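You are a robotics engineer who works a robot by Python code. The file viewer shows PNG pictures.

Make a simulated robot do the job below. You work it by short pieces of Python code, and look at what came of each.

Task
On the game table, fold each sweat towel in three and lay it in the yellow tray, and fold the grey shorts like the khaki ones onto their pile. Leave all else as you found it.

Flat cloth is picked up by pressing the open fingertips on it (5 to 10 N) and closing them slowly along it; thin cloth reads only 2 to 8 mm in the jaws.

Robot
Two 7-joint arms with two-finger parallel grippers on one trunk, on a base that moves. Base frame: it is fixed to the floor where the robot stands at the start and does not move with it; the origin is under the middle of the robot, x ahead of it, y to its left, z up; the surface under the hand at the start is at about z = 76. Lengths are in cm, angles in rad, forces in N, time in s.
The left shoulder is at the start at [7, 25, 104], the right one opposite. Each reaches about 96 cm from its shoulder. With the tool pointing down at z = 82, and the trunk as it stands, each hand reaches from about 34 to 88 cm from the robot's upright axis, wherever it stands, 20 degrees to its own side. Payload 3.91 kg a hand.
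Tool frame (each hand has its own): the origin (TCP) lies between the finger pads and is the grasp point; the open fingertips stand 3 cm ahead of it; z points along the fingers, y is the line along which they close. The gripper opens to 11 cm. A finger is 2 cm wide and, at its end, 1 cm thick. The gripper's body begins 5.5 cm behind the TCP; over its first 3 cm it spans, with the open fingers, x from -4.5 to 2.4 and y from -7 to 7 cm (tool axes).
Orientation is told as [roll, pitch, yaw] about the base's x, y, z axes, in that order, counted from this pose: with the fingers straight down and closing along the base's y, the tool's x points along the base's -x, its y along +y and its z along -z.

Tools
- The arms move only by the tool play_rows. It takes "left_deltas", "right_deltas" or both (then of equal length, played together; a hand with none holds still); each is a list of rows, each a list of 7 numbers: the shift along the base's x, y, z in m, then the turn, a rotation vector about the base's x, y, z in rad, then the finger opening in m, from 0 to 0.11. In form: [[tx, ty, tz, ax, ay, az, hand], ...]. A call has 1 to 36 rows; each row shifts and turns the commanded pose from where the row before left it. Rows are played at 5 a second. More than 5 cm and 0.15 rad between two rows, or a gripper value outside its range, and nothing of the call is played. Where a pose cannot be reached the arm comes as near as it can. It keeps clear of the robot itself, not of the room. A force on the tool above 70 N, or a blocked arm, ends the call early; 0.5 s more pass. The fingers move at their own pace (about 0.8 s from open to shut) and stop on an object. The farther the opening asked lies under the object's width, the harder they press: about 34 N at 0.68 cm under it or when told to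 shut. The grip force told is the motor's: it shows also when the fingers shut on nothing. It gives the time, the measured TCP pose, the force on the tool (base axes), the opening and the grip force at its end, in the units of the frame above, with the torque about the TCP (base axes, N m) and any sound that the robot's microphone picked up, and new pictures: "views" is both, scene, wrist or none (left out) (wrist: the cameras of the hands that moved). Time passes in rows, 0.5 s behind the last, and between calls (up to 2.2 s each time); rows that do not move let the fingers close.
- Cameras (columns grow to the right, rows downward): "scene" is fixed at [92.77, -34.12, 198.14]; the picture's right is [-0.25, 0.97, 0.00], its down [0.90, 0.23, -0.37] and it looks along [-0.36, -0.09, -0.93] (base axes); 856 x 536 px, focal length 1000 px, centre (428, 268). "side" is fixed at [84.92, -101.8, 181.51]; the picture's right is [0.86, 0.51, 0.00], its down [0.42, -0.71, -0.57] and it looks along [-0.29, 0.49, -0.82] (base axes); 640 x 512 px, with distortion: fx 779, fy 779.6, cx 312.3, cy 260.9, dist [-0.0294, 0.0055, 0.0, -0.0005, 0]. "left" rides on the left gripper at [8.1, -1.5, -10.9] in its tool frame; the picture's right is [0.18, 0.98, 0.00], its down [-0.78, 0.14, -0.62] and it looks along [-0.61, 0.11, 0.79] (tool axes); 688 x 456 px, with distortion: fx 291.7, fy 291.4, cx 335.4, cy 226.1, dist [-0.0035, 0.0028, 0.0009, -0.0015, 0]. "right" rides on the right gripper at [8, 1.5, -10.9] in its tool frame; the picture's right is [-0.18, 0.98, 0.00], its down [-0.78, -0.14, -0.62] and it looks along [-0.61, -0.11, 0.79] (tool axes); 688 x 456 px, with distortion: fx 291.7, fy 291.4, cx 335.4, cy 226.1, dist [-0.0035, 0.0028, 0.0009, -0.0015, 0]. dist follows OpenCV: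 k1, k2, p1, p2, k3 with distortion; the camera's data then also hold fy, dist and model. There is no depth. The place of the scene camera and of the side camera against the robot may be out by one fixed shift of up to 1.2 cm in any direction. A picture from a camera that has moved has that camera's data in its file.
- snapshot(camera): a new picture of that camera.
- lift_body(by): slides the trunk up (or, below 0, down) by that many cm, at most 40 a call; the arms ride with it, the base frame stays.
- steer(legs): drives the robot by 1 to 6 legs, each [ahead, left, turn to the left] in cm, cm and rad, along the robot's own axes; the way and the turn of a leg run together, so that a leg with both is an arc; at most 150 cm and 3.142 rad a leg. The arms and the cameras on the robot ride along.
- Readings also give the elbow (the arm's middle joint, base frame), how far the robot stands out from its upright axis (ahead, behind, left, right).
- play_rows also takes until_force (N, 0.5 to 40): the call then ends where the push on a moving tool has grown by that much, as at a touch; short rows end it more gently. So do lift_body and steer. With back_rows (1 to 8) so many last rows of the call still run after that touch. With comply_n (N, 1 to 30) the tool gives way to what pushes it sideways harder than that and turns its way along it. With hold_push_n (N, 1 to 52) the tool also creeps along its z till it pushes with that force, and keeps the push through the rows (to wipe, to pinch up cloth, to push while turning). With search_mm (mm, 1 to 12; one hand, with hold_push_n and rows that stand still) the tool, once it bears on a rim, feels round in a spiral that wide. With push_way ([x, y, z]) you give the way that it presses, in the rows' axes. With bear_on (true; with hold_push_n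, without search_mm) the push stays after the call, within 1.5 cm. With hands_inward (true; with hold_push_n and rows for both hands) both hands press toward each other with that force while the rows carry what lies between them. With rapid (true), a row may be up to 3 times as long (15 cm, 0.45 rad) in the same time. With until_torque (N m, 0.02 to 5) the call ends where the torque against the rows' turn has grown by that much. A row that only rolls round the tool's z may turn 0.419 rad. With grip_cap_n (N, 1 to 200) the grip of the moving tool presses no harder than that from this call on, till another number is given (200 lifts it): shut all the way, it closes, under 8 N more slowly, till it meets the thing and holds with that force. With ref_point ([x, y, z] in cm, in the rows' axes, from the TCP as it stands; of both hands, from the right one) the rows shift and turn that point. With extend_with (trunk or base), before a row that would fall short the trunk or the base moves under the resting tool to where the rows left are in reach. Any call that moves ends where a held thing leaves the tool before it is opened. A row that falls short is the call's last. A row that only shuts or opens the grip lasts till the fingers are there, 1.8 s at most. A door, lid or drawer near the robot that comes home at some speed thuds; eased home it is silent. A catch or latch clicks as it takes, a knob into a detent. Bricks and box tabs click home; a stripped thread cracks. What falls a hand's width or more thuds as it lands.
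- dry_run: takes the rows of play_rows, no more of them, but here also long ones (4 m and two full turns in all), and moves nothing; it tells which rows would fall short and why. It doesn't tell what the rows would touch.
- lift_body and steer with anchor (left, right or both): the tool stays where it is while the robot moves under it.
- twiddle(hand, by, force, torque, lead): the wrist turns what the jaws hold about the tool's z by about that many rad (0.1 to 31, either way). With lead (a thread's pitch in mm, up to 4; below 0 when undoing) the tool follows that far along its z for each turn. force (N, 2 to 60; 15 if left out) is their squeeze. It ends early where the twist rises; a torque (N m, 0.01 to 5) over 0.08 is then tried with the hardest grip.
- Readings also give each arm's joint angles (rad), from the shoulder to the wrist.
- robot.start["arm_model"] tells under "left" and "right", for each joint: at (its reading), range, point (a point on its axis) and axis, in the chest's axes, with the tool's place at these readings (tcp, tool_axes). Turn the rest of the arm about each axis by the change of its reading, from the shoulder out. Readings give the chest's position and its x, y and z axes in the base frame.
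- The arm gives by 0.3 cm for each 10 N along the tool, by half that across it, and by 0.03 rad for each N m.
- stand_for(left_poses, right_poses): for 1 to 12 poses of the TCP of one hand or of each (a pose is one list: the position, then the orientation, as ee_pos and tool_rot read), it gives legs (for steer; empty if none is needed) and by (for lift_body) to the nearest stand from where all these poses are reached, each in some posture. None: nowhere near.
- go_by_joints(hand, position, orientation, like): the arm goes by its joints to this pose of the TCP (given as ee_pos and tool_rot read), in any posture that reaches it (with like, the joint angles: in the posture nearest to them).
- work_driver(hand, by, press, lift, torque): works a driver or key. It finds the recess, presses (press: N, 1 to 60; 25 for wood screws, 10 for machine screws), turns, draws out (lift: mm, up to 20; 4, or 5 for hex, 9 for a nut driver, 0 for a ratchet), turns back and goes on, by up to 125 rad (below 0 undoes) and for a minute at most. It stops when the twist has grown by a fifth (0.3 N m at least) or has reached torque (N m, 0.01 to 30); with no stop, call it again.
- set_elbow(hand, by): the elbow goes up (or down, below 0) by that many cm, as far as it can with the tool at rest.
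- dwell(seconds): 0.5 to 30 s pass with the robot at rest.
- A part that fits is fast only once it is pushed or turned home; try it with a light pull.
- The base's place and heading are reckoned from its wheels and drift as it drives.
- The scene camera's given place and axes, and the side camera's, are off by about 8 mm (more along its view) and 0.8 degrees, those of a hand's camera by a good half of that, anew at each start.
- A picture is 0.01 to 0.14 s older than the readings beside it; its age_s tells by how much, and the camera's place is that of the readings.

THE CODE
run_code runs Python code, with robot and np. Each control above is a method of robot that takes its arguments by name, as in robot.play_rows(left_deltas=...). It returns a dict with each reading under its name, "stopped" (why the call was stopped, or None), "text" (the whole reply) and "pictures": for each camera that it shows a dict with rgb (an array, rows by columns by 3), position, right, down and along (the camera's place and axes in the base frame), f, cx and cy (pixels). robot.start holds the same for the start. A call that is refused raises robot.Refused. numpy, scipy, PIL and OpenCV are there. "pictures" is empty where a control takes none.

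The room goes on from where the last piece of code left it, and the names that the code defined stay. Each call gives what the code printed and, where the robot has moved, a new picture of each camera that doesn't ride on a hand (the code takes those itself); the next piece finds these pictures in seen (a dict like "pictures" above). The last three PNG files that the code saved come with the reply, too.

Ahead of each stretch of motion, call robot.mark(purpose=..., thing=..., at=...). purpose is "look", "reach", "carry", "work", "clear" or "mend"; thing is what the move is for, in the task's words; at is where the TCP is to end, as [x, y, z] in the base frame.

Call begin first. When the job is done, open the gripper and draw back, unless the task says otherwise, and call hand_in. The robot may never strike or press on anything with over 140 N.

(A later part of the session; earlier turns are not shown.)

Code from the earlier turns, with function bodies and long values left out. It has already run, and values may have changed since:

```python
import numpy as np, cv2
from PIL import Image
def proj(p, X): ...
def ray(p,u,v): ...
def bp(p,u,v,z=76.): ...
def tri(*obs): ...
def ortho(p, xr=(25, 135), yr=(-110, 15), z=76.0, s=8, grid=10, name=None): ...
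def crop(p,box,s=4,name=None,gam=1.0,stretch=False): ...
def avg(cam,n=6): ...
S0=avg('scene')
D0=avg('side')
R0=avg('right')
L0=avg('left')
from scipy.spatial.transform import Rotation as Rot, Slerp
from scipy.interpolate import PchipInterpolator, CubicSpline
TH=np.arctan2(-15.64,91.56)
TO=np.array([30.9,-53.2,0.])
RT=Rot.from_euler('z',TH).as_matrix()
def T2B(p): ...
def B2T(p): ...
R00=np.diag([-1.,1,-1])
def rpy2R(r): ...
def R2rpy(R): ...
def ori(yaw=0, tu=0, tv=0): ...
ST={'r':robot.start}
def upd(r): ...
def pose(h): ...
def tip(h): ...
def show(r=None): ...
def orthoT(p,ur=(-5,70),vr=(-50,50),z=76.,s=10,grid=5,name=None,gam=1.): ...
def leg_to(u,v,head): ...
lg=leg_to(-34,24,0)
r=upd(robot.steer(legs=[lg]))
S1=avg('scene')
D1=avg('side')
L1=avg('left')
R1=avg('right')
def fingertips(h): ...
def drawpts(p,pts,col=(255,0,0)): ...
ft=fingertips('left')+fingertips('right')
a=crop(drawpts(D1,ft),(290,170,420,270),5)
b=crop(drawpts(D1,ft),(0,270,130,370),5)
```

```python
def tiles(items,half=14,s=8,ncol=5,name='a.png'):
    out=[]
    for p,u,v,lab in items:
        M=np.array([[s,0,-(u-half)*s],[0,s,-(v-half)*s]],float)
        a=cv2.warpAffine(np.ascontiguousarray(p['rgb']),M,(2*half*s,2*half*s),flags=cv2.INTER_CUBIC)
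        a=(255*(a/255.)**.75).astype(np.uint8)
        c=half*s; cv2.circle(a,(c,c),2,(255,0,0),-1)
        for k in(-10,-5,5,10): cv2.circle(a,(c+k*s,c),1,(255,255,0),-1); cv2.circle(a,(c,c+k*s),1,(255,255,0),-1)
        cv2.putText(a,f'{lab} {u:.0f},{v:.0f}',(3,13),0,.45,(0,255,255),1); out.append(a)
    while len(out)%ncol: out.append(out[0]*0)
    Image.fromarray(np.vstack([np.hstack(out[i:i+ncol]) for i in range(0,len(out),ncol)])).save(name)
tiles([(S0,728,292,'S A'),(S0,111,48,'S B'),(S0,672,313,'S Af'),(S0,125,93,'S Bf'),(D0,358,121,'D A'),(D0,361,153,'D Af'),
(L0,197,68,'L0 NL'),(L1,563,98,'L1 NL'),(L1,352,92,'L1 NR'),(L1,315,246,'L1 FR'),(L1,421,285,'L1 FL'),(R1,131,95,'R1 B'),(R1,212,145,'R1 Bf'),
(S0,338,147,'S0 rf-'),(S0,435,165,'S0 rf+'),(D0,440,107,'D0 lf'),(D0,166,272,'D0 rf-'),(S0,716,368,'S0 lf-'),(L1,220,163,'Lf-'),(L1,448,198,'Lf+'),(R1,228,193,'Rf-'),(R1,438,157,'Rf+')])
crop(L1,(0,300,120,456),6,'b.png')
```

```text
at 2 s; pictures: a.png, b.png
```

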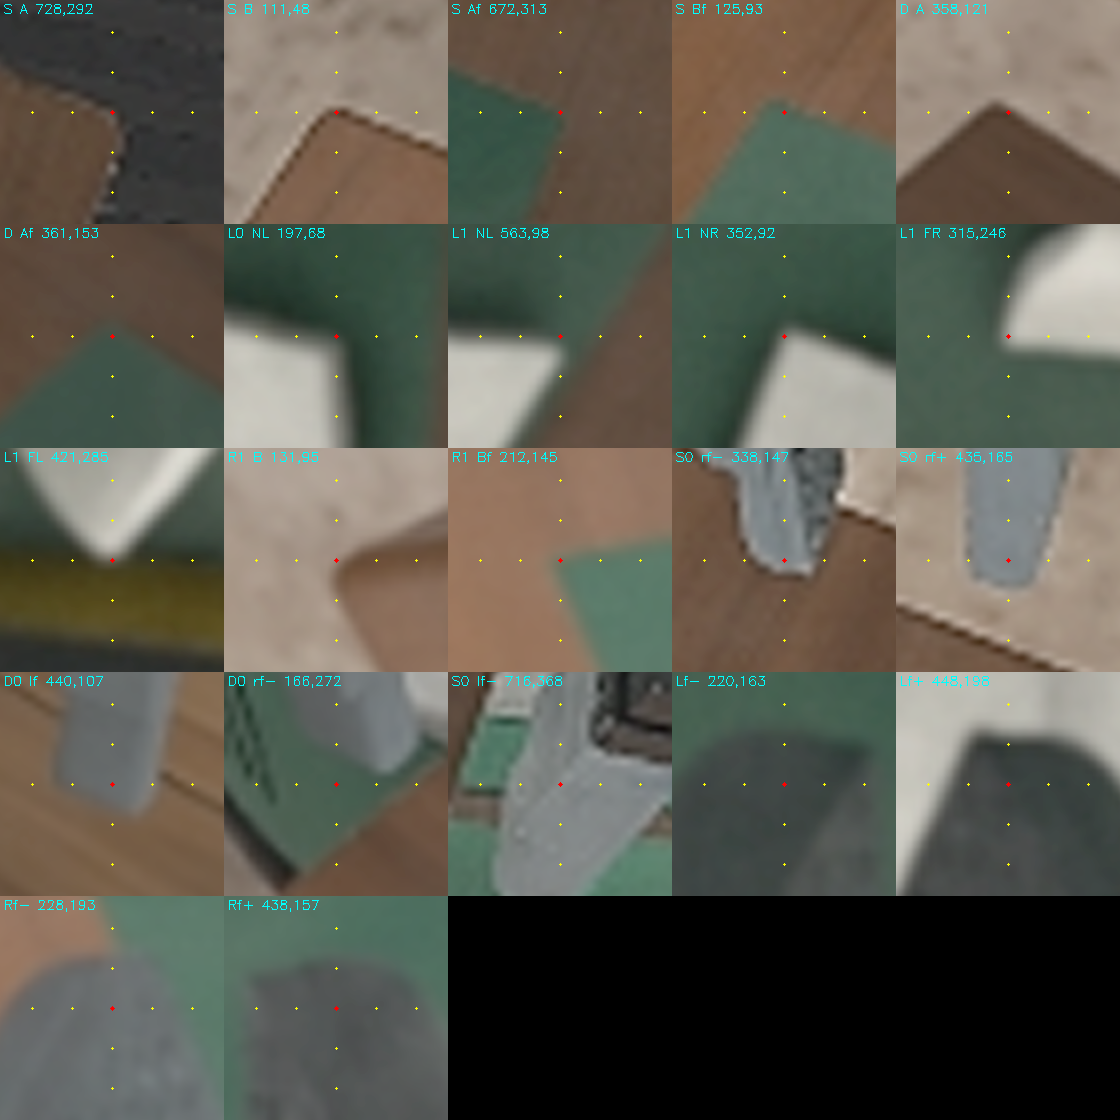

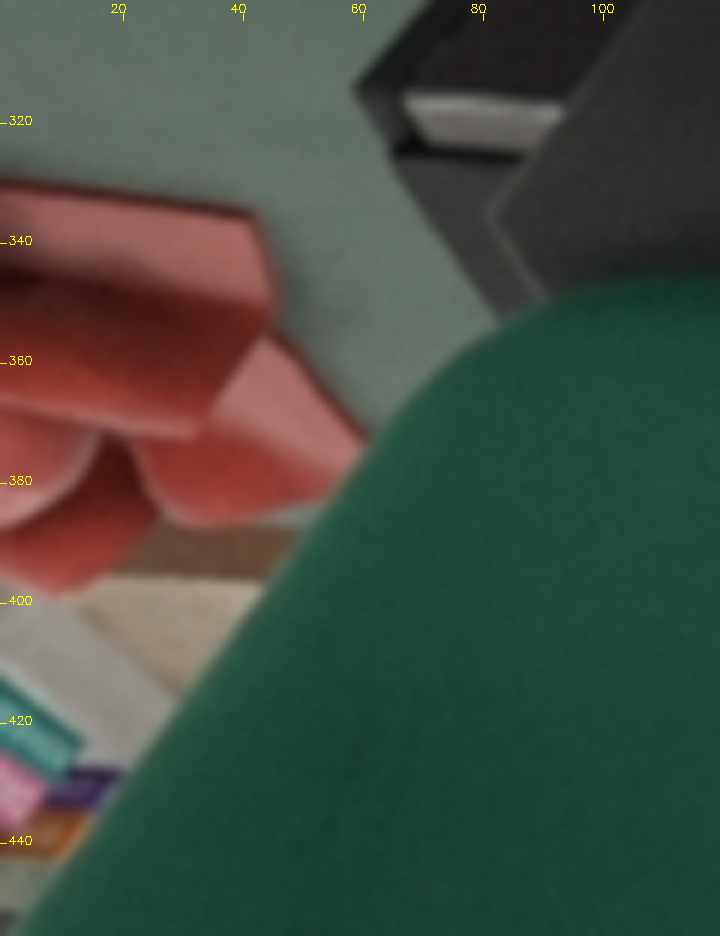

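```python
from scipy.optimize import least_squares
def corr(p,c):
    # c: 3 shift (cm) + 3 rot (rad), both in the camera's own axes
    A=np.stack([p['right'],p['down'],p['along']],1); q=dict(p)
    q['position']=p['position']+A@c[:3]; A2=A@Rot.from_rotvec(c[3:]).as_matrix()
    q['right'],q['down'],q['along']=A2.T; return q
def drift(X,d): # told frame after the drive -> start frame
    c=np.array([1.6,-24.1,0]); return Rot.from_euler('z',d[2]).apply(np.asarray(X)-c)+c+[d[0],d[1],0]
def driftcam(p,d):
    q=dict(p); q['position']=drift(p['position'],d); r=Rot.from_euler('z',d[2])
    for k in('right','down','along'): q[k]=r.apply(p[k])
    return q
def toolpt(r,h,l): return np.array(r[h+'_ee_pos'])+rpy2R(r[h+'_tool_rot'])@np.array(l,float)
r0=robot.start; r1=ST['r']
PT={'A':[38.7,-7.4,76],'B':[23,-99,76],'Af':[43.4,-14,76],'Bf':[29.7,-94.4,76],'NL':[53.7,-16.7,76],'NR':[53.2,-35.4,76],'FR':[71.4,-39.2,76],'FL':[76,-24,76]}
names=list(PT)
OBS=[('S','A',730,292.3),('S','B',110.3,46.8),('S','Af',672.7,313.6),('S','Bf',123.7,91),('S','NL',638,384.8),('S','NR',492.3,348.3),('S','FR',428,481),
('D','A',356.5,119.5),('D','Af',361,150.7),('D','NL',406.3,182),('D','NR',351.3,258.2),('D','FR',441,326.5),('D','FL',510.5,268.5),
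('L0','NL',198,69),('L1','NL',563.8,99),('L1','NR',352.4,90.5),('L1','FR',313.8,247.5),('L1','FL',420.5,285.7),('R1','B',130,96),('R1','Bf',211,145)]
FOB=[('S',r0,'right',[-1,-6,3],337.5,148.5,0),('S',r0,'right',[-1,6,3],434.5,168.5,0),('S',r1,'left',[-1,-6,3],430.5,311,1),('S',r1,'left',[-1,6,3],530,349.5,1),('S',r1,'right',[-1,6,3],225,75,1),('S',r1,'right',[-1,-6,3],142.5,44.5,1),
('D',r0,'left',[0,-6.5,3],438.5,109,0),('D',r1,'left',[0,-6.5,3],333,243.5,1),('D',r1,'right',[-1,6,3],55,338.5,1),
('L1',r1,'left',[1,-5.5,3],231,158,1),('L1',r1,'left',[1,5.5,3],443.5,191.5,1),('R1',r1,'right',[1,5.5,3],426.5,152.5,1),('R1',r1,'right',[1,-5.5,3],236,186,1)]
def unpack(x):
    cs,cd,cl,cr=x[0:6],x[6:12],x[12:18],x[18:24]; d=x[24:27]; X=x[27:].reshape(-1,3)
    cams={'S':corr(S0,cs),'D':corr(D0,cd),'L0':corr(L0,cl),'L1':driftcam(corr(L1,cl),d),'R1':driftcam(corr(R1,cr),d),'R0':corr(R0,cr)}
    return cams,d,dict(zip(names,X))
def res(x):
    cams,d,X=unpack(x); o=[]
    for c,n,u,v in OBS: o+=list((proj(cams[c],X[n])-[u,v])/(1.0 if c in'SD' else 2.0))
    for c,r,h,l,u,v,dr in FOB:
        p=toolpt(r,h,l); p=drift(p,d) if dr else p
        o+=list((proj(cams[c],p)-[u,v])/3.)
    for i,(a,b) in enumerate([(1.0,.014),(1.0,.014),(.4,.008),(.4,.008)]): o+=list(x[6*i:6*i+3]/a)+list(x[6*i+3:6*i+6]/b)
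    o+=list(d/[.6,.6,.008])
    zt=X['Af'][2]; o+=[(zt-76)/.5]+[(X[n][2]-zt)/.1 for n in('A','B','Bf')]+[(X[n][2]-zt-.2)/.2 for n in('NL','NR','FR','FL')]
    return np.array(o)
x0=np.r_[np.zeros(27),np.array([PT[n] for n in names],float).ravel()]
sol=least_squares(res,x0); x=sol.x
print(np.round(x[:24].reshape(4,6),3),x[24:27].round(3)); print(res(x).round(1)[:66])
cams,d,X=unpack(x)
for n in names: print(n,X[n].round(2),B2T(drift(X[n],-d)).round(2))
```

```text
[[-0.146 -0.284 -0.838  0.009 -0.005  0.012]
 [ 0.281  0.506 -0.809 -0.    -0.006  0.007]
 [-0.199 -0.242  0.444  0.01  -0.006  0.002]
 [ 0.126  0.238 -0.652 -0.001 -0.001 -0.001]] [0.087 0.081 0.   ]
[-0.5  0.2  0.3 -0.   0.   0.1 -0.1  0.   0.7 -0.   0.1 -0.1 -0.1 -0.1
 -0.  -1.1 -0.1  0.  -0.7  0.7 -0.3 -0.3  0.4 -0.7  0.7  1.3 -0.3 -0.5
  0.1  1.2 -0.1  0.5 -0.8  0.   1.1 -2.5 -0.3  0.4  0.1 -0.2  0.  -0.5
 -0.6 -0.4  0.5  0.6 -0.1  0.3 -0.4 -0.2 -0.4 -0.3 -0.5  0.1  0.1  0.
  0.3  0.1  0.2  0.  -0.3  0.2  1.1  0.2 -0.9 -0.2]
A [38.03 -8.16 76.4 ] [-0.62 45.49 76.4 ]
B [  20.55 -100.92   76.42] [ -2.26 -48.88  76.42]
Af [ 42.69 -14.95  76.43] [ 5.11 39.59 76.43]
Bf [ 27.27 -96.4   76.43] [  3.61 -43.3   76.43]
NL [ 53.22 -17.75  76.61] [15.96 38.59 76.61]
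NR [ 52.79 -36.71  76.56] [18.72 19.83 76.56]
FR [ 71.15 -40.75  76.51] [37.5  18.93 76.51]
FL [ 76.46 -25.85  77.01] [40.24 34.52 77.01]
at 2 s; pictures: none, as the robot has not moved
```

```python
CAL={'scene':x[0:6].copy(),'side':x[6:12].copy(),'left':x[12:18].copy(),'right':x[18:24].copy()}
ZT=76.4
def setT(to,th):
    global TO,TH,RT
    TO=np.array([to[0],to[1],0.]); TH=th; RT=Rot.from_euler('z',TH).as_matrix()
e=X['A']-X['B']; setT((X['A']+X['B'])/2,np.arctan2(-e[0],e[1]))
def toT(p):
    q=dict(p); q['position']=B2T(p['position'])
    for k in('right','down','along'): q[k]=p[k]@RT
    return q
FIX={'scene':toT(corr(S0,CAL['scene'])),'side':toT(corr(D0,CAL['side']))}
S0T=dict(FIX['scene']); D0T=dict(FIX['side']); L0T=toT(corr(L0,CAL['left'])); R0T=toT(corr(R0,CAL['right']))
setT(drift(TO,-d),TH-d[2]); print(TO,TH)
L1T=toT(corr(L1,CAL['left'])); R1T=toT(corr(R1,CAL['right']))
def pic(cam,n=4):
    p=avg(cam,n)
    if cam in FIX:
        q=dict(FIX[cam]); q['rgb']=p['rgb']; return q
    q=toT(corr(p,CAL[cam])); q['raw']={k:v for k,v in p.items() if k!='rgb'}; return q
def bp(p,u,v,z=None):
    z=ZT if z is None else z
    d=ray(p,u,v); return p['position']+d*(z-p['position'][2])/d[2]
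def orthoT(p,ur=(-5,70),vr=(-50,50),z=None,s=10,grid=5,name=None,gam=1.,pts=()):
    z=ZT+.2 if z is None else z
    us=ur[1]-np.arange(int((ur[1]-ur[0])*s))/s; vs=vr[1]-np.arange(int((vr[1]-vr[0])*s))/s
    U,V=np.meshgrid(us,vs,indexing='ij')
    uv=proj(p,np.stack([U,V,np.full_like(U,z)],-1)).astype(np.float32)
    im=cv2.remap(np.ascontiguousarray(p['rgb']),uv[...,0],uv[...,1],cv2.INTER_CUBIC)
    im=(255*(im/255.)**gam).astype(np.uint8)
    if grid:
        ov=im.copy()
        gu=range(int(np.ceil(ur[0]/grid))*grid,int(ur[1])+1,grid); gv=range(int(np.ceil(vr[0]/grid))*grid,int(vr[1])+1,grid)
        for x in gu: r=int(round((ur[1]-x)*s)); cv2.line(ov,(0,r),(im.shape[1],r),(0,200,255),1)
        for y in gv: c=int(round((vr[1]-y)*s)); cv2.line(ov,(c,0),(c,im.shape[0]),(0,200,255),1)
        im=cv2.addWeighted(ov,.25,im,.75,0)
        for x in gu: cv2.putText(im,str(x),(2,int((ur[1]-x)*s)-2),0,.42,(255,60,60),1)
        for y in gv: cv2.putText(im,str(y),(int((vr[1]-y)*s)+2,12),0,.42,(255,60,60),1)
    for q in pts: cv2.circle(im,(int(round((vr[1]-q[1])*s)),int(round((ur[1]-q[0])*s))),3,(255,0,255),-1)
    if name: Image.fromarray(im).save(name)
    return im
def save(name,*ims,v=False):
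    ims=[i['rgb'] if isinstance(i,dict) else i for i in ims]
    if v:
        W=max(i.shape[1] for i in ims); im=np.vstack([np.pad(i,((0,0),(0,W-i.shape[1]),(0,0))) for i in ims])
    else:
        H=max(i.shape[0] for i in ims); im=np.hstack([np.pad(i,((0,H-i.shape[0]),(0,0),(0,0))) for i in ims])
    Image.fromarray(im).save(name)
# orientation in the table frame
def ori(yaw=0,tu=0,tv=0):
    return Rot.from_rotvec(np.radians([tv,-tu,0])).as_matrix()@Rot.from_euler('z',np.radians(yaw)).as_matrix()@R00
def cur(h):
    p,R,w=pose(h); return B2T(p+3*R[:,2]),RT.T@R,w
CMDW={'left':11.,'right':11.}
def plan(wp,vmax=4.0,wmax=.135,ease=True,n=None):
    """wp: {hand:[(tip(T),R(T),w),...]} same count per hand; smooth path from the present pose. returns sampled poses per hand"""
    hs=list(wp); K=len(wp[hs[0]])+1; full={}
    for h in hs:
        p,R,w=cur(h); L=[(p,R,CMDW[h])]
        for q in wp[h]:
            L.append((np.array(q[0],float) if q[0] is not None else L[-1][0], q[1] if q[1] is not None else L[-1][1], q[2] if len(q)>2 and q[2] is not None else L[-1][2]))
        full[h]=L
    seg=[max(.3,max(max(np.linalg.norm(full[h][i+1][0]-full[h][i][0])/vmax,Rot.from_matrix(full[h][i+1][1]@full[h][i][1].T).magnitude()/wmax) for h in hs)) for i in range(K-1)]
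    t=np.r_[0,np.cumsum(seg)]; N=n or max(2,int(np.ceil(t[-1]+(1.5 if ease else 0))))
    while True:
        sp=np.ones(N)
        if ease and N>3: sp[0]=.5; sp[-1]=.35; sp[-2]=.8
        s=np.r_[0,np.cumsum(sp)]/sp.sum()*t[-1]; s[-1]=t[-1]; out={}; ok=True
        for h in hs:
            Pp=np.array([q[0] for q in full[h]]); W=np.array([q[2] for q in full[h]])
            ps=PchipInterpolator(t,Pp)(s); Rs=Slerp(t,Rot.from_matrix([q[1] for q in full[h]]))(s).as_matrix(); ws=np.interp(s,t,W)
            out[h]=(ps,Rs,ws); tc=ps-3*Rs[:,:,2]
            if np.linalg.norm(np.diff(tc,axis=0),axis=1).max()>min(4.95,vmax*1.25) or Rot.from_matrix(Rs[1:]@Rs[:-1].transpose(0,2,1)).magnitude().max()>.149: ok=False
        if ok: return out
        N+=1
def rows_of(out):
    d={}
    for h,(ps,Rs,ws) in out.items():
        tc=ps-3*Rs[:,:,2]; dp=np.diff(tc,axis=0)@RT.T/100; dr=Rot.from_matrix(Rs[1:]@Rs[:-1].transpose(0,2,1)).as_rotvec()@RT.T
        d[h+'_deltas']=np.c_[dp,dr,np.clip(ws[1:],0,11)/100].tolist()
    return d
def play(d,**kw):
    N=len(next(iter(d.values()))); k=int(np.ceil(N/36)); m=int(np.ceil(N/k))
    for i in range(0,N,m):
        r=upd(robot.play_rows(**{a:b[i:i+m] for a,b in d.items()},**kw))
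        for a,b in d.items(): CMDW[a[:-7]]=b[i:i+m][-1][6]*100
        if r['stopped']: break
    return r
def go(wp,vmax=4.0,wmax=.135,ease=True,n=None,**kw):
    d=rows_of(plan(wp,vmax,wmax,ease,n)); r=play(d,**kw); print('rows',len(next(iter(d.values())))); show()
    ex=[l for l in r['text'].split('\n') if not any(l.startswith(k) for k in('time_s','left_','right_','trunk','robot x','stands out','chest'))]
    if ex: print(ex)
    return r
def dry(wp,**kw):
    d=rows_of(plan(wp,**kw)); N=len(next(iter(d.values())))
    if N>36:
        d=rows_of({h:tuple(a[np.linspace(0,N,37).round().astype(int)] for a in o) for h,o in plan(wp,**kw).items()})
    r=robot.dry_run(**d); print(N,r['text']); return r
def mark(purpose,thing,tipT,R=None):
    R=ori() if R is None else R
    robot.mark(purpose=purpose,thing=thing,at=[round(float(a),1) for a in T2B(np.array(tipT,float)-3*R[:,2])])
# kinematic model
AM=robot.start['arm_model']
def fk(h,q):
    m=AM[h]; R=np.eye(3); t=np.zeros(3); pts=[]
    for i in range(7):
        a=np.array(m['axis'][i]); a/=np.linalg.norm(a); p=np.array(m['point'][i]); pts.append(R@p+t)
        Ri=Rot.from_rotvec(a*(q[i]-m['at'][i])).as_matrix(); t=R@(p-Ri@p)+t; R=R@Ri
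    return R@np.array(m['tcp'])+t, R@np.array(m['tool_axes']).T, np.array(pts)
def chestT():
    r=ST['r']; hd=r['robot x, y, heading'][2]; return B2T(r['chest position']), Rot.from_euler('z',hd-TH).as_matrix()
def ik(h,tp,R,q0,ch=None):
    c,Rc=ch or chestT(); tp=Rc.T@(np.array(tp,float)-3*R[:,2]-c); Rl=Rc.T@R; rg=np.array(AM[h]['range']); q0=np.clip(q0,rg[:,0]+.03,rg[:,1]-.03)
    def f(q):
        p,Rq,_=fk(h,q); return np.r_[p-tp,30*Rot.from_matrix(Rq@Rl.T).as_rotvec(),.3*(q-q0)]
    s=least_squares(f,q0,bounds=(rg[:,0]+.02,rg[:,1]-.02)); pts=fk(h,s.x)[2]@Rc.T+c
    return s.x,np.linalg.norm(s.fun[:6]),pts
for h in('left','right'):
    p,R,w=cur(h); q,e,pts=ik(h,p,R,np.array(ST['r'][h+'_joint angles'])); print(h,p.round(1),q.round(2),round(e,2),pts[3].round(1))
print(chestT())
save('a.png',orthoT(S0T,(10,46),(12,46),s=18,grid=2),orthoT(L1T,(10,46),(12,46),s=18,grid=2))
orthoT(D0T,(10,75),(0,55),s=14,grid=5,name='b.png')
```

```text
[ 29.19463753 -54.62664982   0.        ] -0.18651923467765744
left [21.9 20.9 90.5] [ 1.66  0.17 -1.47  1.56  1.66 -1.7   1.41] 0.0 [ 12.8  56.4 107.9]
right [  4.1 -28.2  91.4] [ 0.42  2.13 -0.55  2.09  2.   -1.27  0.2 ] 0.0 [-31.2 -34.  123.5]
(array([-32.61687962,  25.164652  , 103.95      ]), array([[ 0.9996744 , -0.02551646,  0.        ],
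       [ 0.02551646,  0.9996744 ,  0.        ],
       [ 0.        ,  0.        ,  1.        ]]))
at 2 s; pictures: a.png, b.png
```

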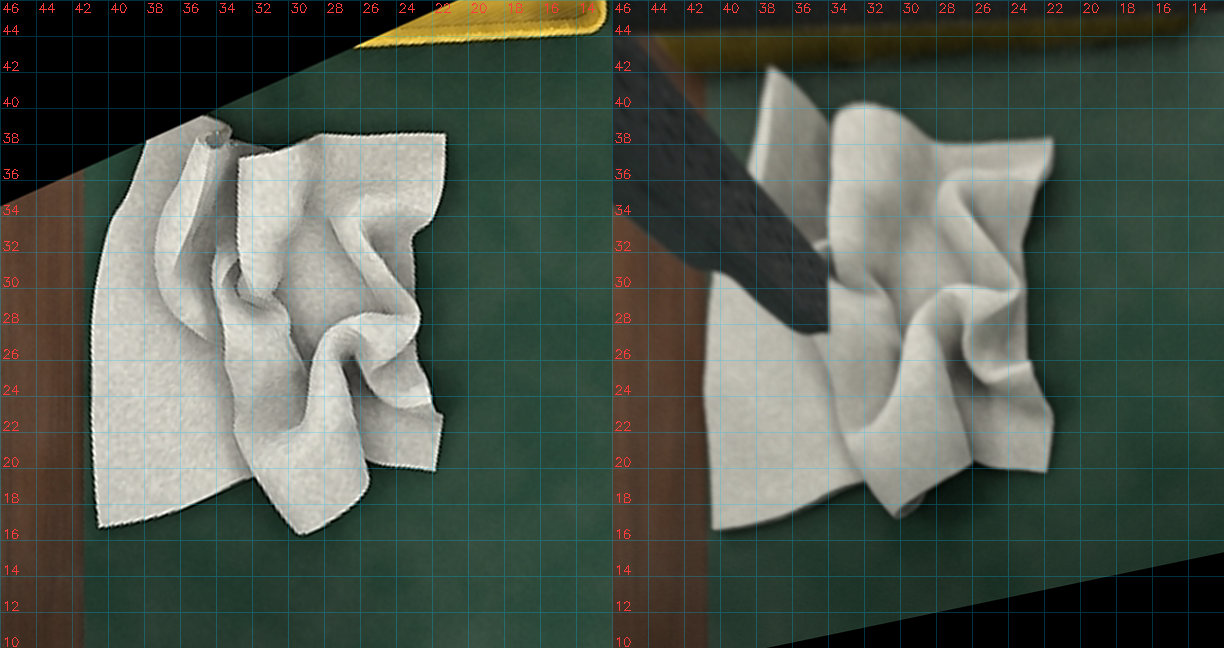

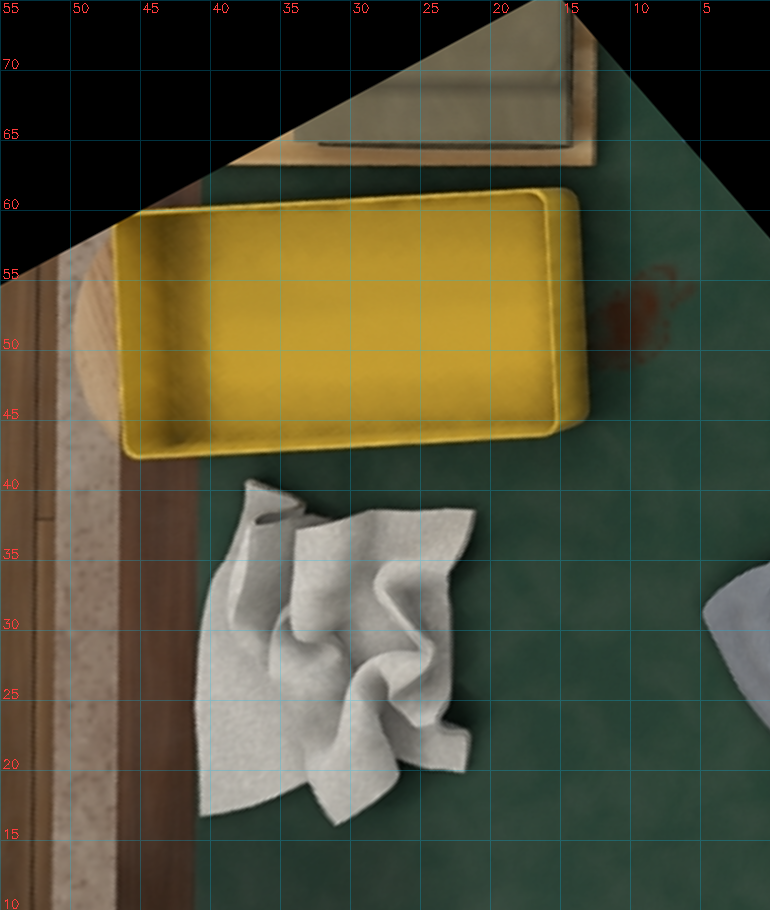

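```python
print(tri((S0T,520,358),(D0T,367,240)), tri((S0T,557,347),(D0T,368.5,213)))
wp={'left':[([21.8,21.2,89],ori(0,3),8),([21.7,21.5,87],ori(0,7),5),([21.4,22.5,83.5],ori(0,12),3.0)],
    'right':[([20,-12,93],ori(65),8),([34,7,91],ori(130),5),([37.2,22.5,83.5],ori(180,-3),3.0)]}
dry(wp)
def segd(a,b,c,d_):
    t=np.linspace(0,1,21)[:,None]; A=a+(b-a)*t; B=c+(d_-c)*t
    return np.linalg.norm(A[:,None]-B[None],axis=2).min()
def sim(wp,**kw):
    out=plan(wp,**kw); q={h:np.array(ST['r'][h+'_joint angles']) for h in('left','right')}
    N=len(next(iter(out.values()))[0])
    for i in list(range(2,N-1,3))+[N-1]:
        L={}; s=''
        for h in('left','right'):
            p,R=(out[h][0][i],out[h][1][i]) if h in out else cur(h)[:2]
            q[h],e,pts=ik(h,p,R,q[h]); L[h]=[(pts[3],pts[5]),(pts[5],p),(p-R[:,2]*14,p-R[:,2]*14+9*R[:,0])]
            s+=f' {h[0]} e{e:.1f} q{np.round(q[h],1)} elb{pts[3].round(0)}'
        print(i,s,'gap %.1f'%min(segd(*a,*b) for a in L['left'] for b in L['right']))
sim(wp)
```

```text
(array([19.98090738, 25.66793421, 77.83926953]), [np.float64(0.030381854865872634), np.float64(0.03038185486588321)]) (array([17.15817385, 29.41741971, 79.09253098]), [np.float64(0.039047841512037794), np.float64(0.039047841512047175)])
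25 right hand would fall short: row 18, 19, 20, 21, 22, 23, 24, 25 (row 18: joint 1, 2 at its end (1 is at the shoulder); short by 1.9 cm and 0.105 rad; another posture of the arm reaches the last pose; with extend_with the robot looks for a place from which the rows are in reach)
2  l e0.0 q[ 1.7  0.2 -1.5  1.6  1.7 -1.7  1.4] elb[ 13.  57. 108.] r e0.0 q[ 0.3  2.1 -0.4  2.1  2.  -1.3  0.1] elb[-28. -35. 122.] gap 46.5
5  l e0.0 q[ 1.7  0.2 -1.5  1.6  1.6 -1.7  1.4] elb[ 13.  57. 108.] r e0.0 q[-0.1  2.1  0.   2.   2.  -1.3 -0.2] elb[-20. -33. 125.] gap 40.8
8  l e0.0 q[ 1.7  0.2 -1.5  1.6  1.6 -1.7  1.4] elb[ 13.  57. 107.] r e0.0 q[-0.4  2.3  0.3  1.9  2.1 -1.2 -0.5] elb[-13. -30. 127.] gap 35.1
11  l e0.0 q[ 1.6  0.2 -1.5  1.6  1.6 -1.6  1.4] elb[ 13.  57. 107.] r e0.0 q[-0.6  2.4  0.5  1.8  2.2 -1.2 -0.8] elb[ -6. -26. 128.] gap 29.0
14  l e0.0 q[ 1.6  0.2 -1.5  1.7  1.6 -1.6  1.4] elb[ 13.  58. 107.] r e0.0 q[-0.8  2.5  0.7  1.6  2.2 -1.2 -1.2] elb[  0. -21. 126.] gap 23.8
17  l e0.0 q[ 1.6  0.2 -1.5  1.7  1.5 -1.6  1.4] elb[ 13.  58. 107.] r e0.3 q[-1.1  2.5  1.1  1.5  2.  -1.4 -1.4] elb[  6. -20. 118.] gap 19.9
20  l e0.0 q[ 1.6  0.2 -1.5  1.7  1.5 -1.6  1.5] elb[ 13.  58. 106.] r e6.2 q[-1.1  2.5  1.1  1.6  2.  -1.3 -1.7] elb[  6. -20. 118.] gap 17.0
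23  l e0.0 q[ 1.6  0.2 -1.6  1.8  1.4 -1.6  1.5] elb[ 13.  59. 106.] r e12.4 q[-1.1  2.5  1.1  1.7  2.  -1.1 -2. ] elb[  6. -20. 118.] gap 15.6
25  l e0.0 q[ 1.6  0.2 -1.6  1.8  1.4 -1.6  1.5] elb[ 12.  59. 105.] r e14.8 q[-1.1  2.5  1.1  1.7  1.9 -1.1 -2.2] elb[  6. -20. 118.] gap 14.9
at 2 s; pictures: scene, side
```

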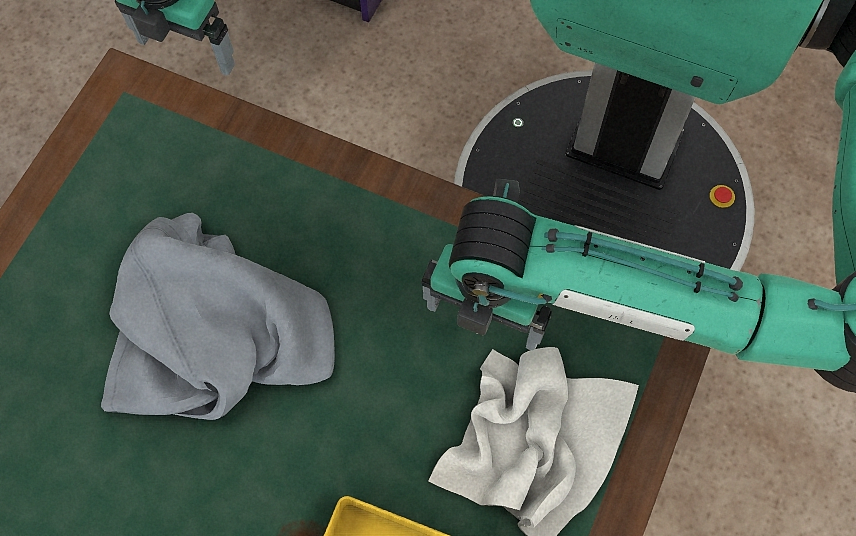

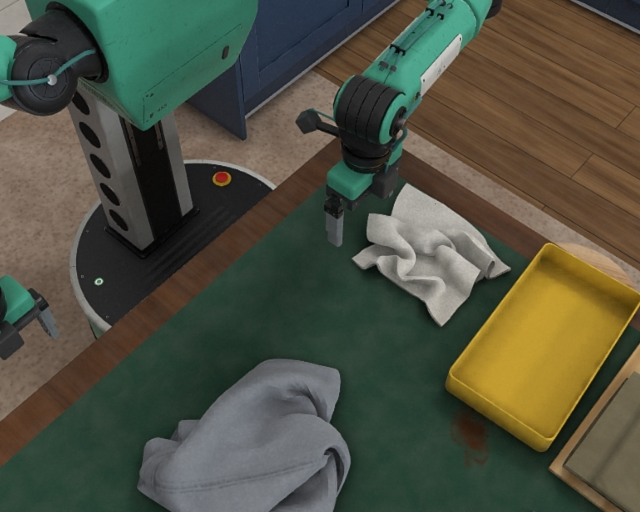

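```python
qr=np.array(ST['r']['right_joint angles'])
c,Rc=chestT()
for tp,R in [([35,14,92],ori(180,0)),([35,14,92],ori(0,0))]:
    q,e,pts=ik('right',tp,R,np.array([1.8,.3,-1.7,1.2,1.8,-1.6,-2.0 if R[0,0]>0 else 1.]))
    print(q.round(2),e,pts[3].round(1))
    for s in np.linspace(0,1,9):
        p,Rq,pts=fk('right',qr+(q-qr)*s); print('  ',(Rc@(p+3*Rq[:,2])+c).round(1),(Rc@Rq[:,2]).round(2),(Rc@pts[3]+c).round(0))
```

```text
[ 1.8   0.45 -1.69  1.35  1.78 -1.6  -2.22] 0.0010503376495006847 [ 11.  -14.2 112.5]
   [  4.  -27.9  91.9] [ 0.01 -0.   -1.  ] [-31. -34. 124.]
   [  6.9 -27.7  88. ] [ 0.05  0.16 -0.99] [-30. -37. 116.]
   [ 11.  -25.   84.3] [ 0.06  0.31 -0.95] [-26. -39. 108.]
   [ 16.1 -20.3  81.6] [ 0.03  0.4  -0.91] [-20. -39. 103.]
   [ 21.3 -13.8  80.7] [-0.03  0.45 -0.89] [-13. -37.  99.]
   [26.1 -6.5 81.4] [-0.08  0.43 -0.9 ] [ -5. -33.  99.]
   [30.   1.  83.7] [-0.11  0.34 -0.94] [  3. -28. 101.]
   [32.9  7.9 87.3] [-0.09  0.19 -0.98] [  8. -22. 106.]
   [35. 14. 92.] [-0. -0. -1.] [ 11. -14. 112.]
[ 1.81  0.45 -1.7   1.35  1.79 -1.6   0.92] 0.000987726330636421 [ 10.9 -14.2 112.7]
   [  4.  -27.9  91.9] [ 0.01 -0.   -1.  ] [-31. -34. 124.]
   [  6.9 -27.7  88. ] [ 0.05  0.17 -0.99] [-30. -37. 116.]
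   [ 11.  -25.   84.3] [ 0.06  0.31 -0.95] [-26. -39. 108.]
   [ 16.1 -20.2  81.6] [ 0.03  0.41 -0.91] [-20. -39. 103.]
   [ 21.3 -13.7  80.6] [-0.03  0.45 -0.89] [-13. -37.  99.]
   [26.1 -6.4 81.4] [-0.08  0.43 -0.9 ] [ -5. -33.  99.]
   [30.   1.1 83.7] [-0.11  0.34 -0.93] [  3. -28. 102.]
   [32.9  8.  87.3] [-0.09  0.19 -0.98] [  8. -22. 106.]
   [35. 14. 92.] [-0.  0. -1.] [ 11. -14. 113.]
at 2 s; pictures: none, as the robot has not moved
```

```python
tp,R=[30,3,107],ori(0,24)
q,e,pts=ik('right',tp,R,np.array([1.8,.3,-1.7,1.2,1.8,-1.6,1.]))
print(q.round(2),e,pts[3].round(1)); zs=[]
for s in np.linspace(0,1,9):
    p,Rq,pts=fk('right',qr+(q-qr)*s); t_=(Rc@(p+3*Rq[:,2])+c); zs.append(t_[2]); print('  ',t_.round(1),(Rc@pts[3]+c).round(0))
def gbj(h,tp,R,like=None):
    kw={} if like is None else {'like':[float(a) for a in like]}
    r=upd(robot.go_by_joints(hand=h,position=[float(a) for a in T2B(np.array(tp,float)-3*R[:,2])],orientation=[float(a) for a in R2rpy(RT@R)],**kw)); show(); return r
if min(zs)>86.5:
    mark('reach','sweat towel',tp,R)
    gbj('right',tp,R,q)
    R2=pic('right',6); save('a.png',cv2.resize(R2['rgb'],None,fx=1.8,fy=1.8,interpolation=cv2.INTER_CUBIC))
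    orthoT(R2,(15,105),(-55,55),s=9,grid=10,name='b.png')
```

```text
[ 2.05  0.82 -1.59  1.77  1.61 -1.59  0.98] 0.0034201777036804637 [  1.  -26.6 117.3]
   [  4.  -27.9  91.9] [-31. -34. 124.]
   [  6.1 -27.4  89.9] [-32. -37. 117.]
   [  9.5 -25.3  88.3] [-29. -39. 111.]
   [ 13.7 -21.7  87.9] [-25. -39. 106.]
   [ 18.3 -17.1  89. ] [-19. -39. 103.]
   [ 22.6 -11.9  91.7] [-12. -37. 103.]
   [26.1 -6.5 95.7] [ -6. -35. 106.]
   [ 28.6  -1.5 100.9] [ -2. -31. 111.]
   [ 30.   3. 107.] [  1. -27. 117.]
t 7.2 stopped: None
  left tip(T) [21.91 20.9  90.47] rpyT [0.3 0.  1.7] w 10.99 grip 0.1 F(T) [-0.3 -0.1 -0.1] q [ 1.67  0.18 -1.46  1.58  1.66 -1.7   1.42] elb [ 13.  57. 108.]
  right tip(T) [ 30.02   3.   106.99] rpyT [  0.1 -23.9  -0.2] w 10.99 grip 0.1 F(T) [-0.1  0.8  0.2] q [ 2.01  0.81 -1.52  1.78  1.59 -1.63  0.99] elb [  1. -27. 116.]
at 7 s; pictures: scene, side, a.png, b.png
```

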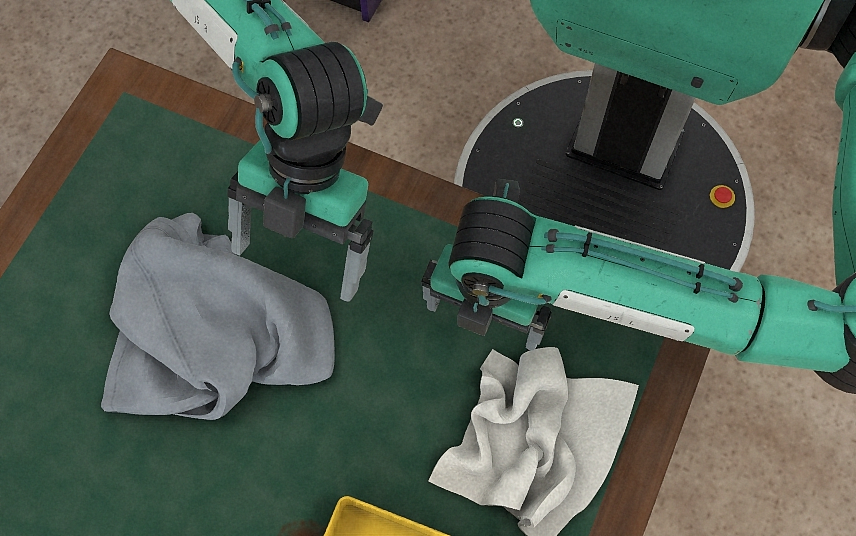

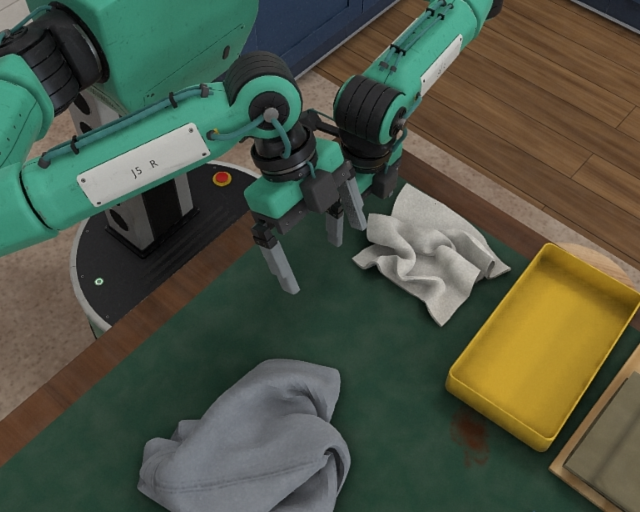

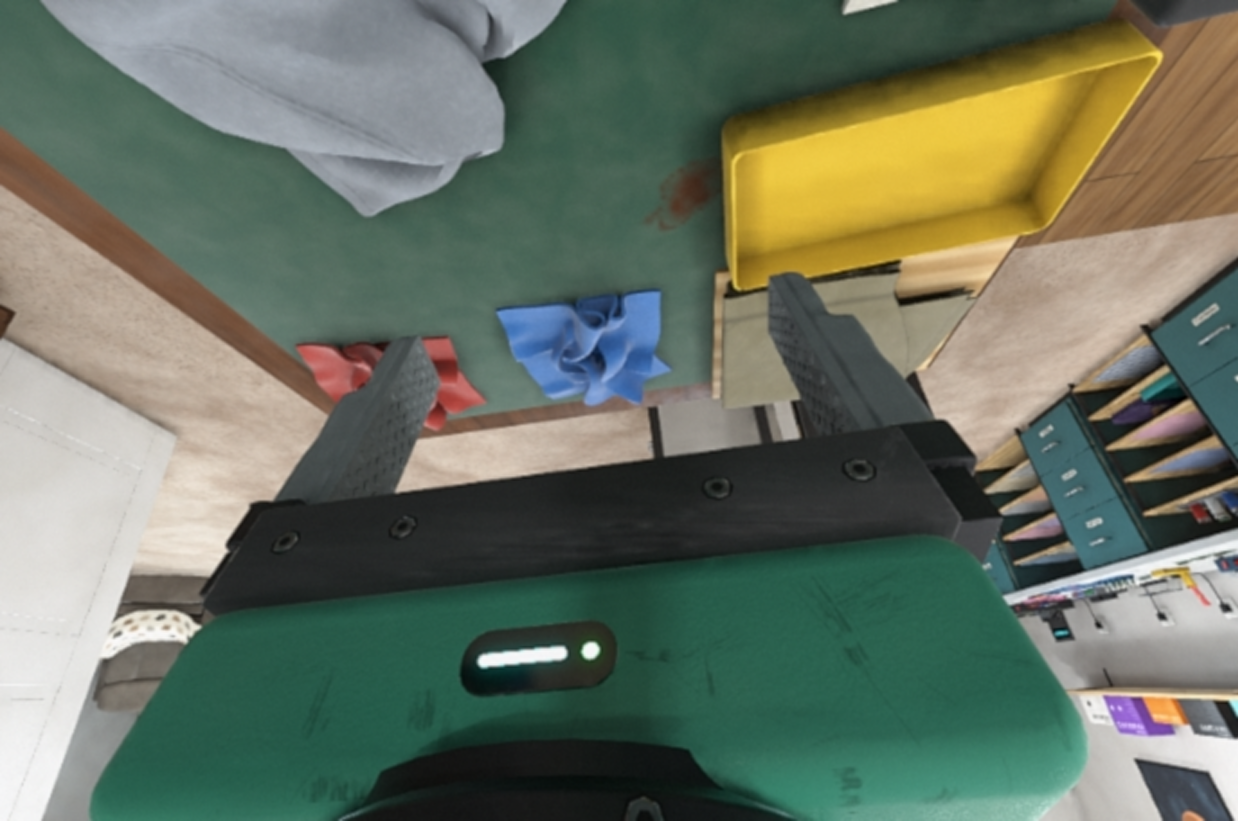

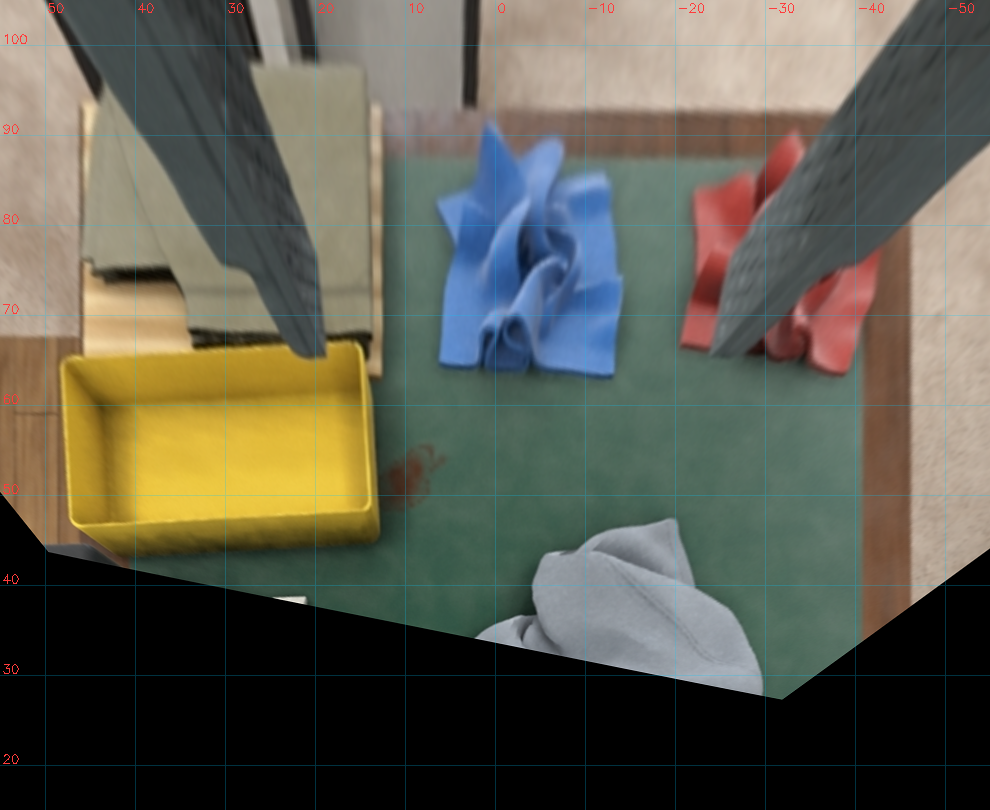

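```python
a=crop(R1,(220,0,620,90),3,gam=.6); b=crop(R0,(110,0,260,40),8,gam=.6); c_=crop(R1,(150,180,260,260),5,gam=.7)
save('a.png',a,b,c_,v=True)
crop(R2,(375,125,565,265),6,'b.png',gam=.9)
crop(R2,(150,145,390,255),5,'c.png',gam=.9)
print(R0T['position'],R1T['position'])
for p,uv in [(R0T,(220,15)),(R0T,(437,16)),(R0T,(133,21)),(R0T,(513,23)),(R1T,(305,46)),(L0T,(255,207))]:
    print(uv,[bp(p,*uv,z=z).round(1) for z in(0,20,40,60)])
```

```text
[ -2.0612413    1.64824383 105.93952366] [ -4.24754376 -26.59061409 105.93986153]
(220, 15) [array([  2.3, -32.4,   0. ]), array([  1.5, -26. ,  20. ]), array([  0.7, -19.6,  40. ]), array([ -0.2, -13.1,  60. ])]
(437, 16) [array([ 2.2, 31.6,  0. ]), array([ 1.4, 25.9, 20. ]), array([ 0.6, 20.3, 40. ]), array([-0.2, 14.6, 60. ])]
(133, 21) [array([  3.9, -58.6,   0. ]), array([  2.8, -47.2,  20. ]), array([  1.6, -35.9,  40. ]), array([  0.5, -24.5,  60. ])]
(513, 23) [array([ 3.8, 54.7,  0. ]), array([ 2.7, 44.7, 20. ]), array([ 1.6, 34.7, 40. ]), array([ 0.5, 24.6, 60. ])]
(305, 46) [array([  6. , -37.9,   0. ]), array([  4.1, -35.8,  20. ]), array([  2.2, -33.6,  40. ]), array([  0.2, -31.5,  60. ])]
(255, 207) [array([85.7, 42.8,  0. ]), array([70.9, 44.1, 20. ]), array([56. , 45.5, 40. ]), array([41.1, 46.8, 60. ])]
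at 7 s; pictures: a.png, b.png, c.png
```

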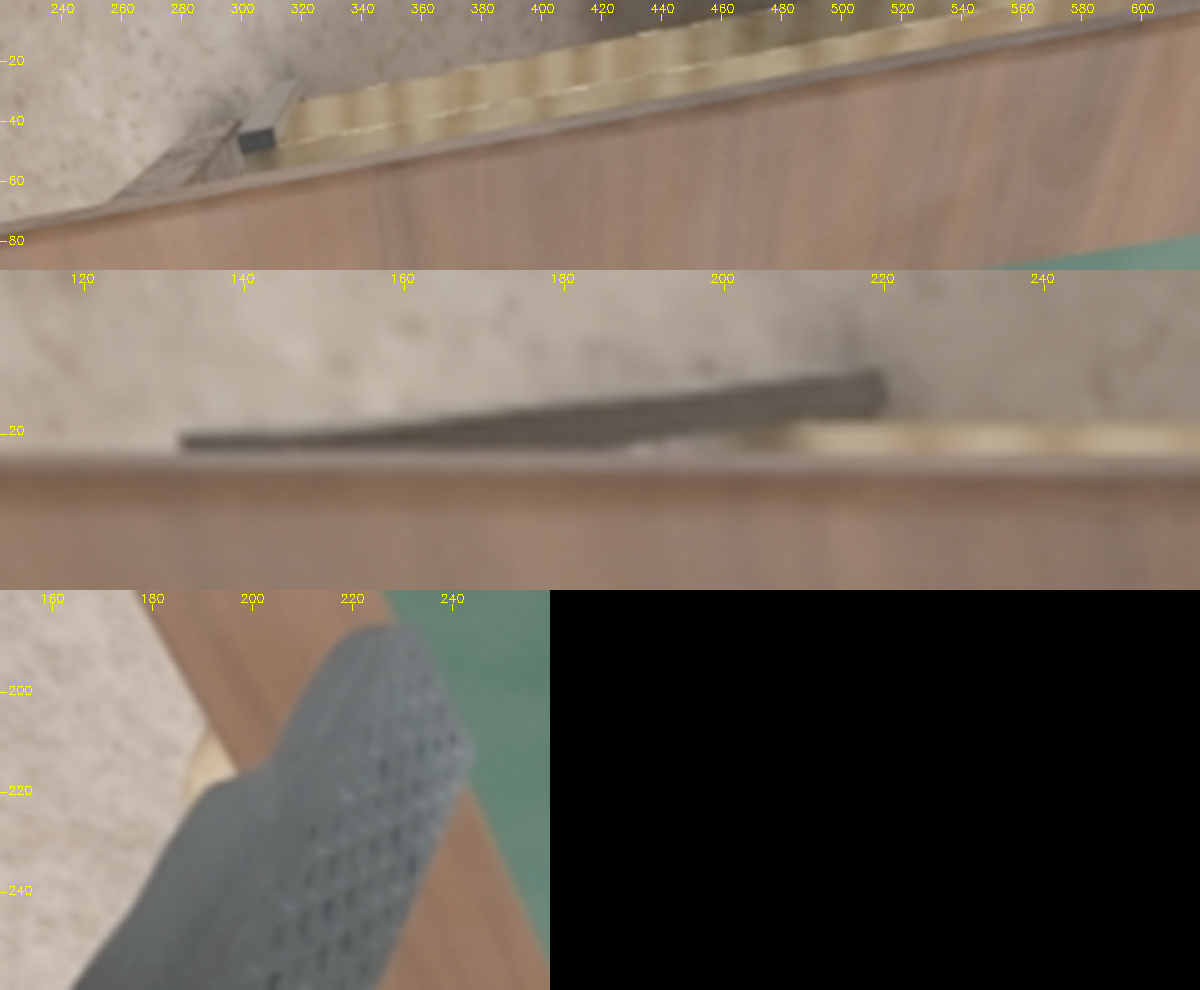

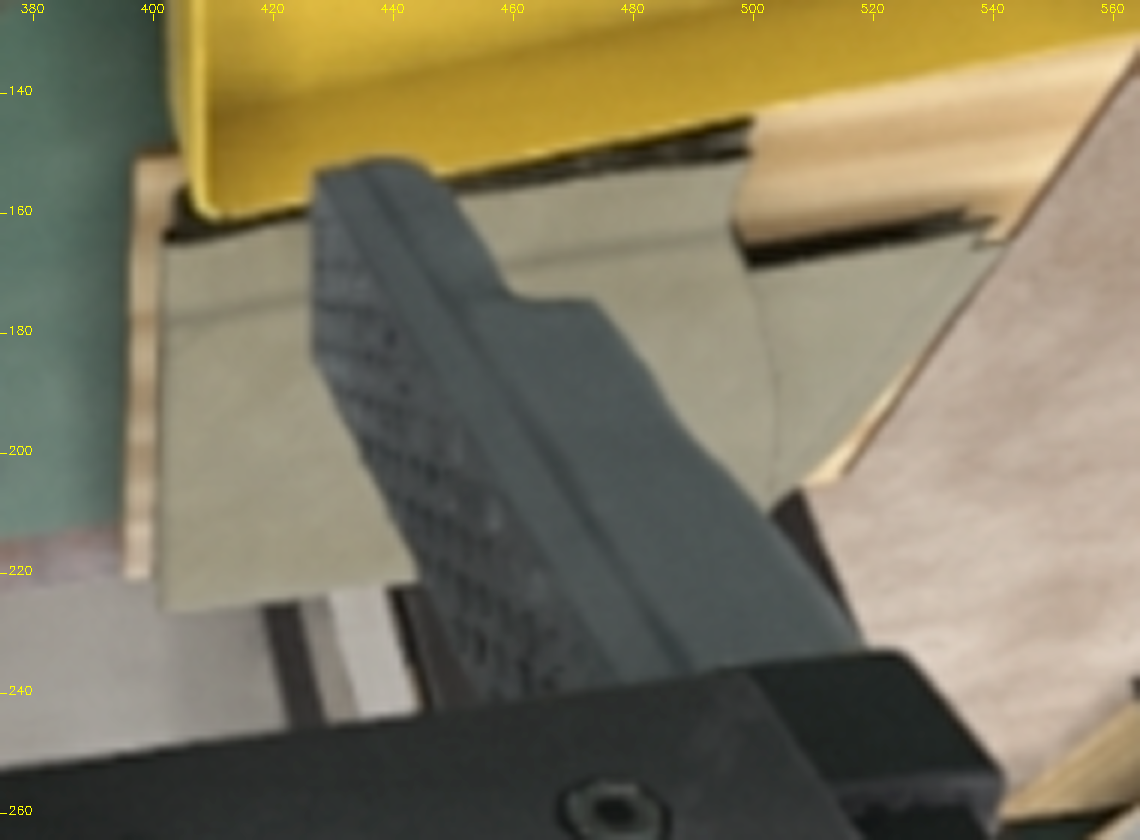

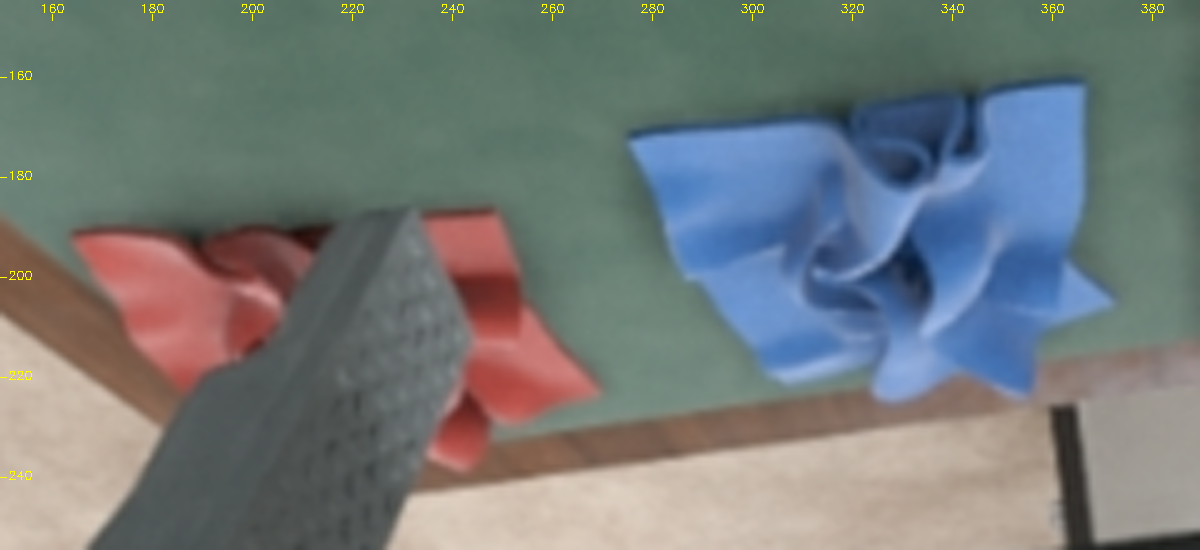

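```python
wp={'left':[([21.6,21.3,87.5],ori(0,6),6),([21.4,22.3,82],ori(0,12),3.0)],
    'right':[([35.5,17,96],ori(0,6),6),([37.2,23,82],ori(0,-5),3.4)]}
r=dry(wp); sim(wp)
if 'short' not in r['text']:
    mark('reach','white sweat towel',[37.2,24,ZT]); go(wp)
    L=pic('left'); R_=pic('right'); save('a.png',L,R_,v=True)
    save('b.png',orthoT(L,(14,30),(14,34),s=25,grid=2),orthoT(R_,(28,44),(14,34),s=25,grid=2))
```

```text
10 right hand would fall short: row 5 (row 5: the arm would meet the other arm; short by 3.2 cm and 0.052 rad; another posture of the arm reaches the last pose; with extend_with the robot looks for a place from which the rows are in reach)
2  l e0.0 q[ 1.7  0.2 -1.5  1.6  1.6 -1.7  1.4] elb[ 13.  57. 108.] r e0.0 q[ 1.9  0.7 -1.6  1.7  1.6 -1.6  1. ] elb[  6. -22. 116.] gap 13.0
5  l e0.0 q[ 1.6  0.2 -1.5  1.7  1.5 -1.6  1.4] elb[ 13.  58. 107.] r e0.0 q[ 1.8  0.4 -1.6  1.4  1.7 -1.6  1. ] elb[ 11. -13. 113.] gap 7.1
8  l e0.0 q[ 1.6  0.2 -1.6  1.7  1.4 -1.6  1.5] elb[ 13.  59. 105.] r e0.0 q[ 1.7  0.3 -1.6  1.2  1.7 -1.6  0.9] elb[ 14.  -7. 108.] gap 9.8
10  l e0.0 q[ 1.6  0.2 -1.6  1.8  1.4 -1.5  1.5] elb[ 13.  59. 104.] r e0.0 q[ 1.6  0.2 -1.6  1.1  1.7 -1.6  0.9] elb[ 15.  -5. 105.] gap 11.0
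at 7 s; pictures: scene, side
```

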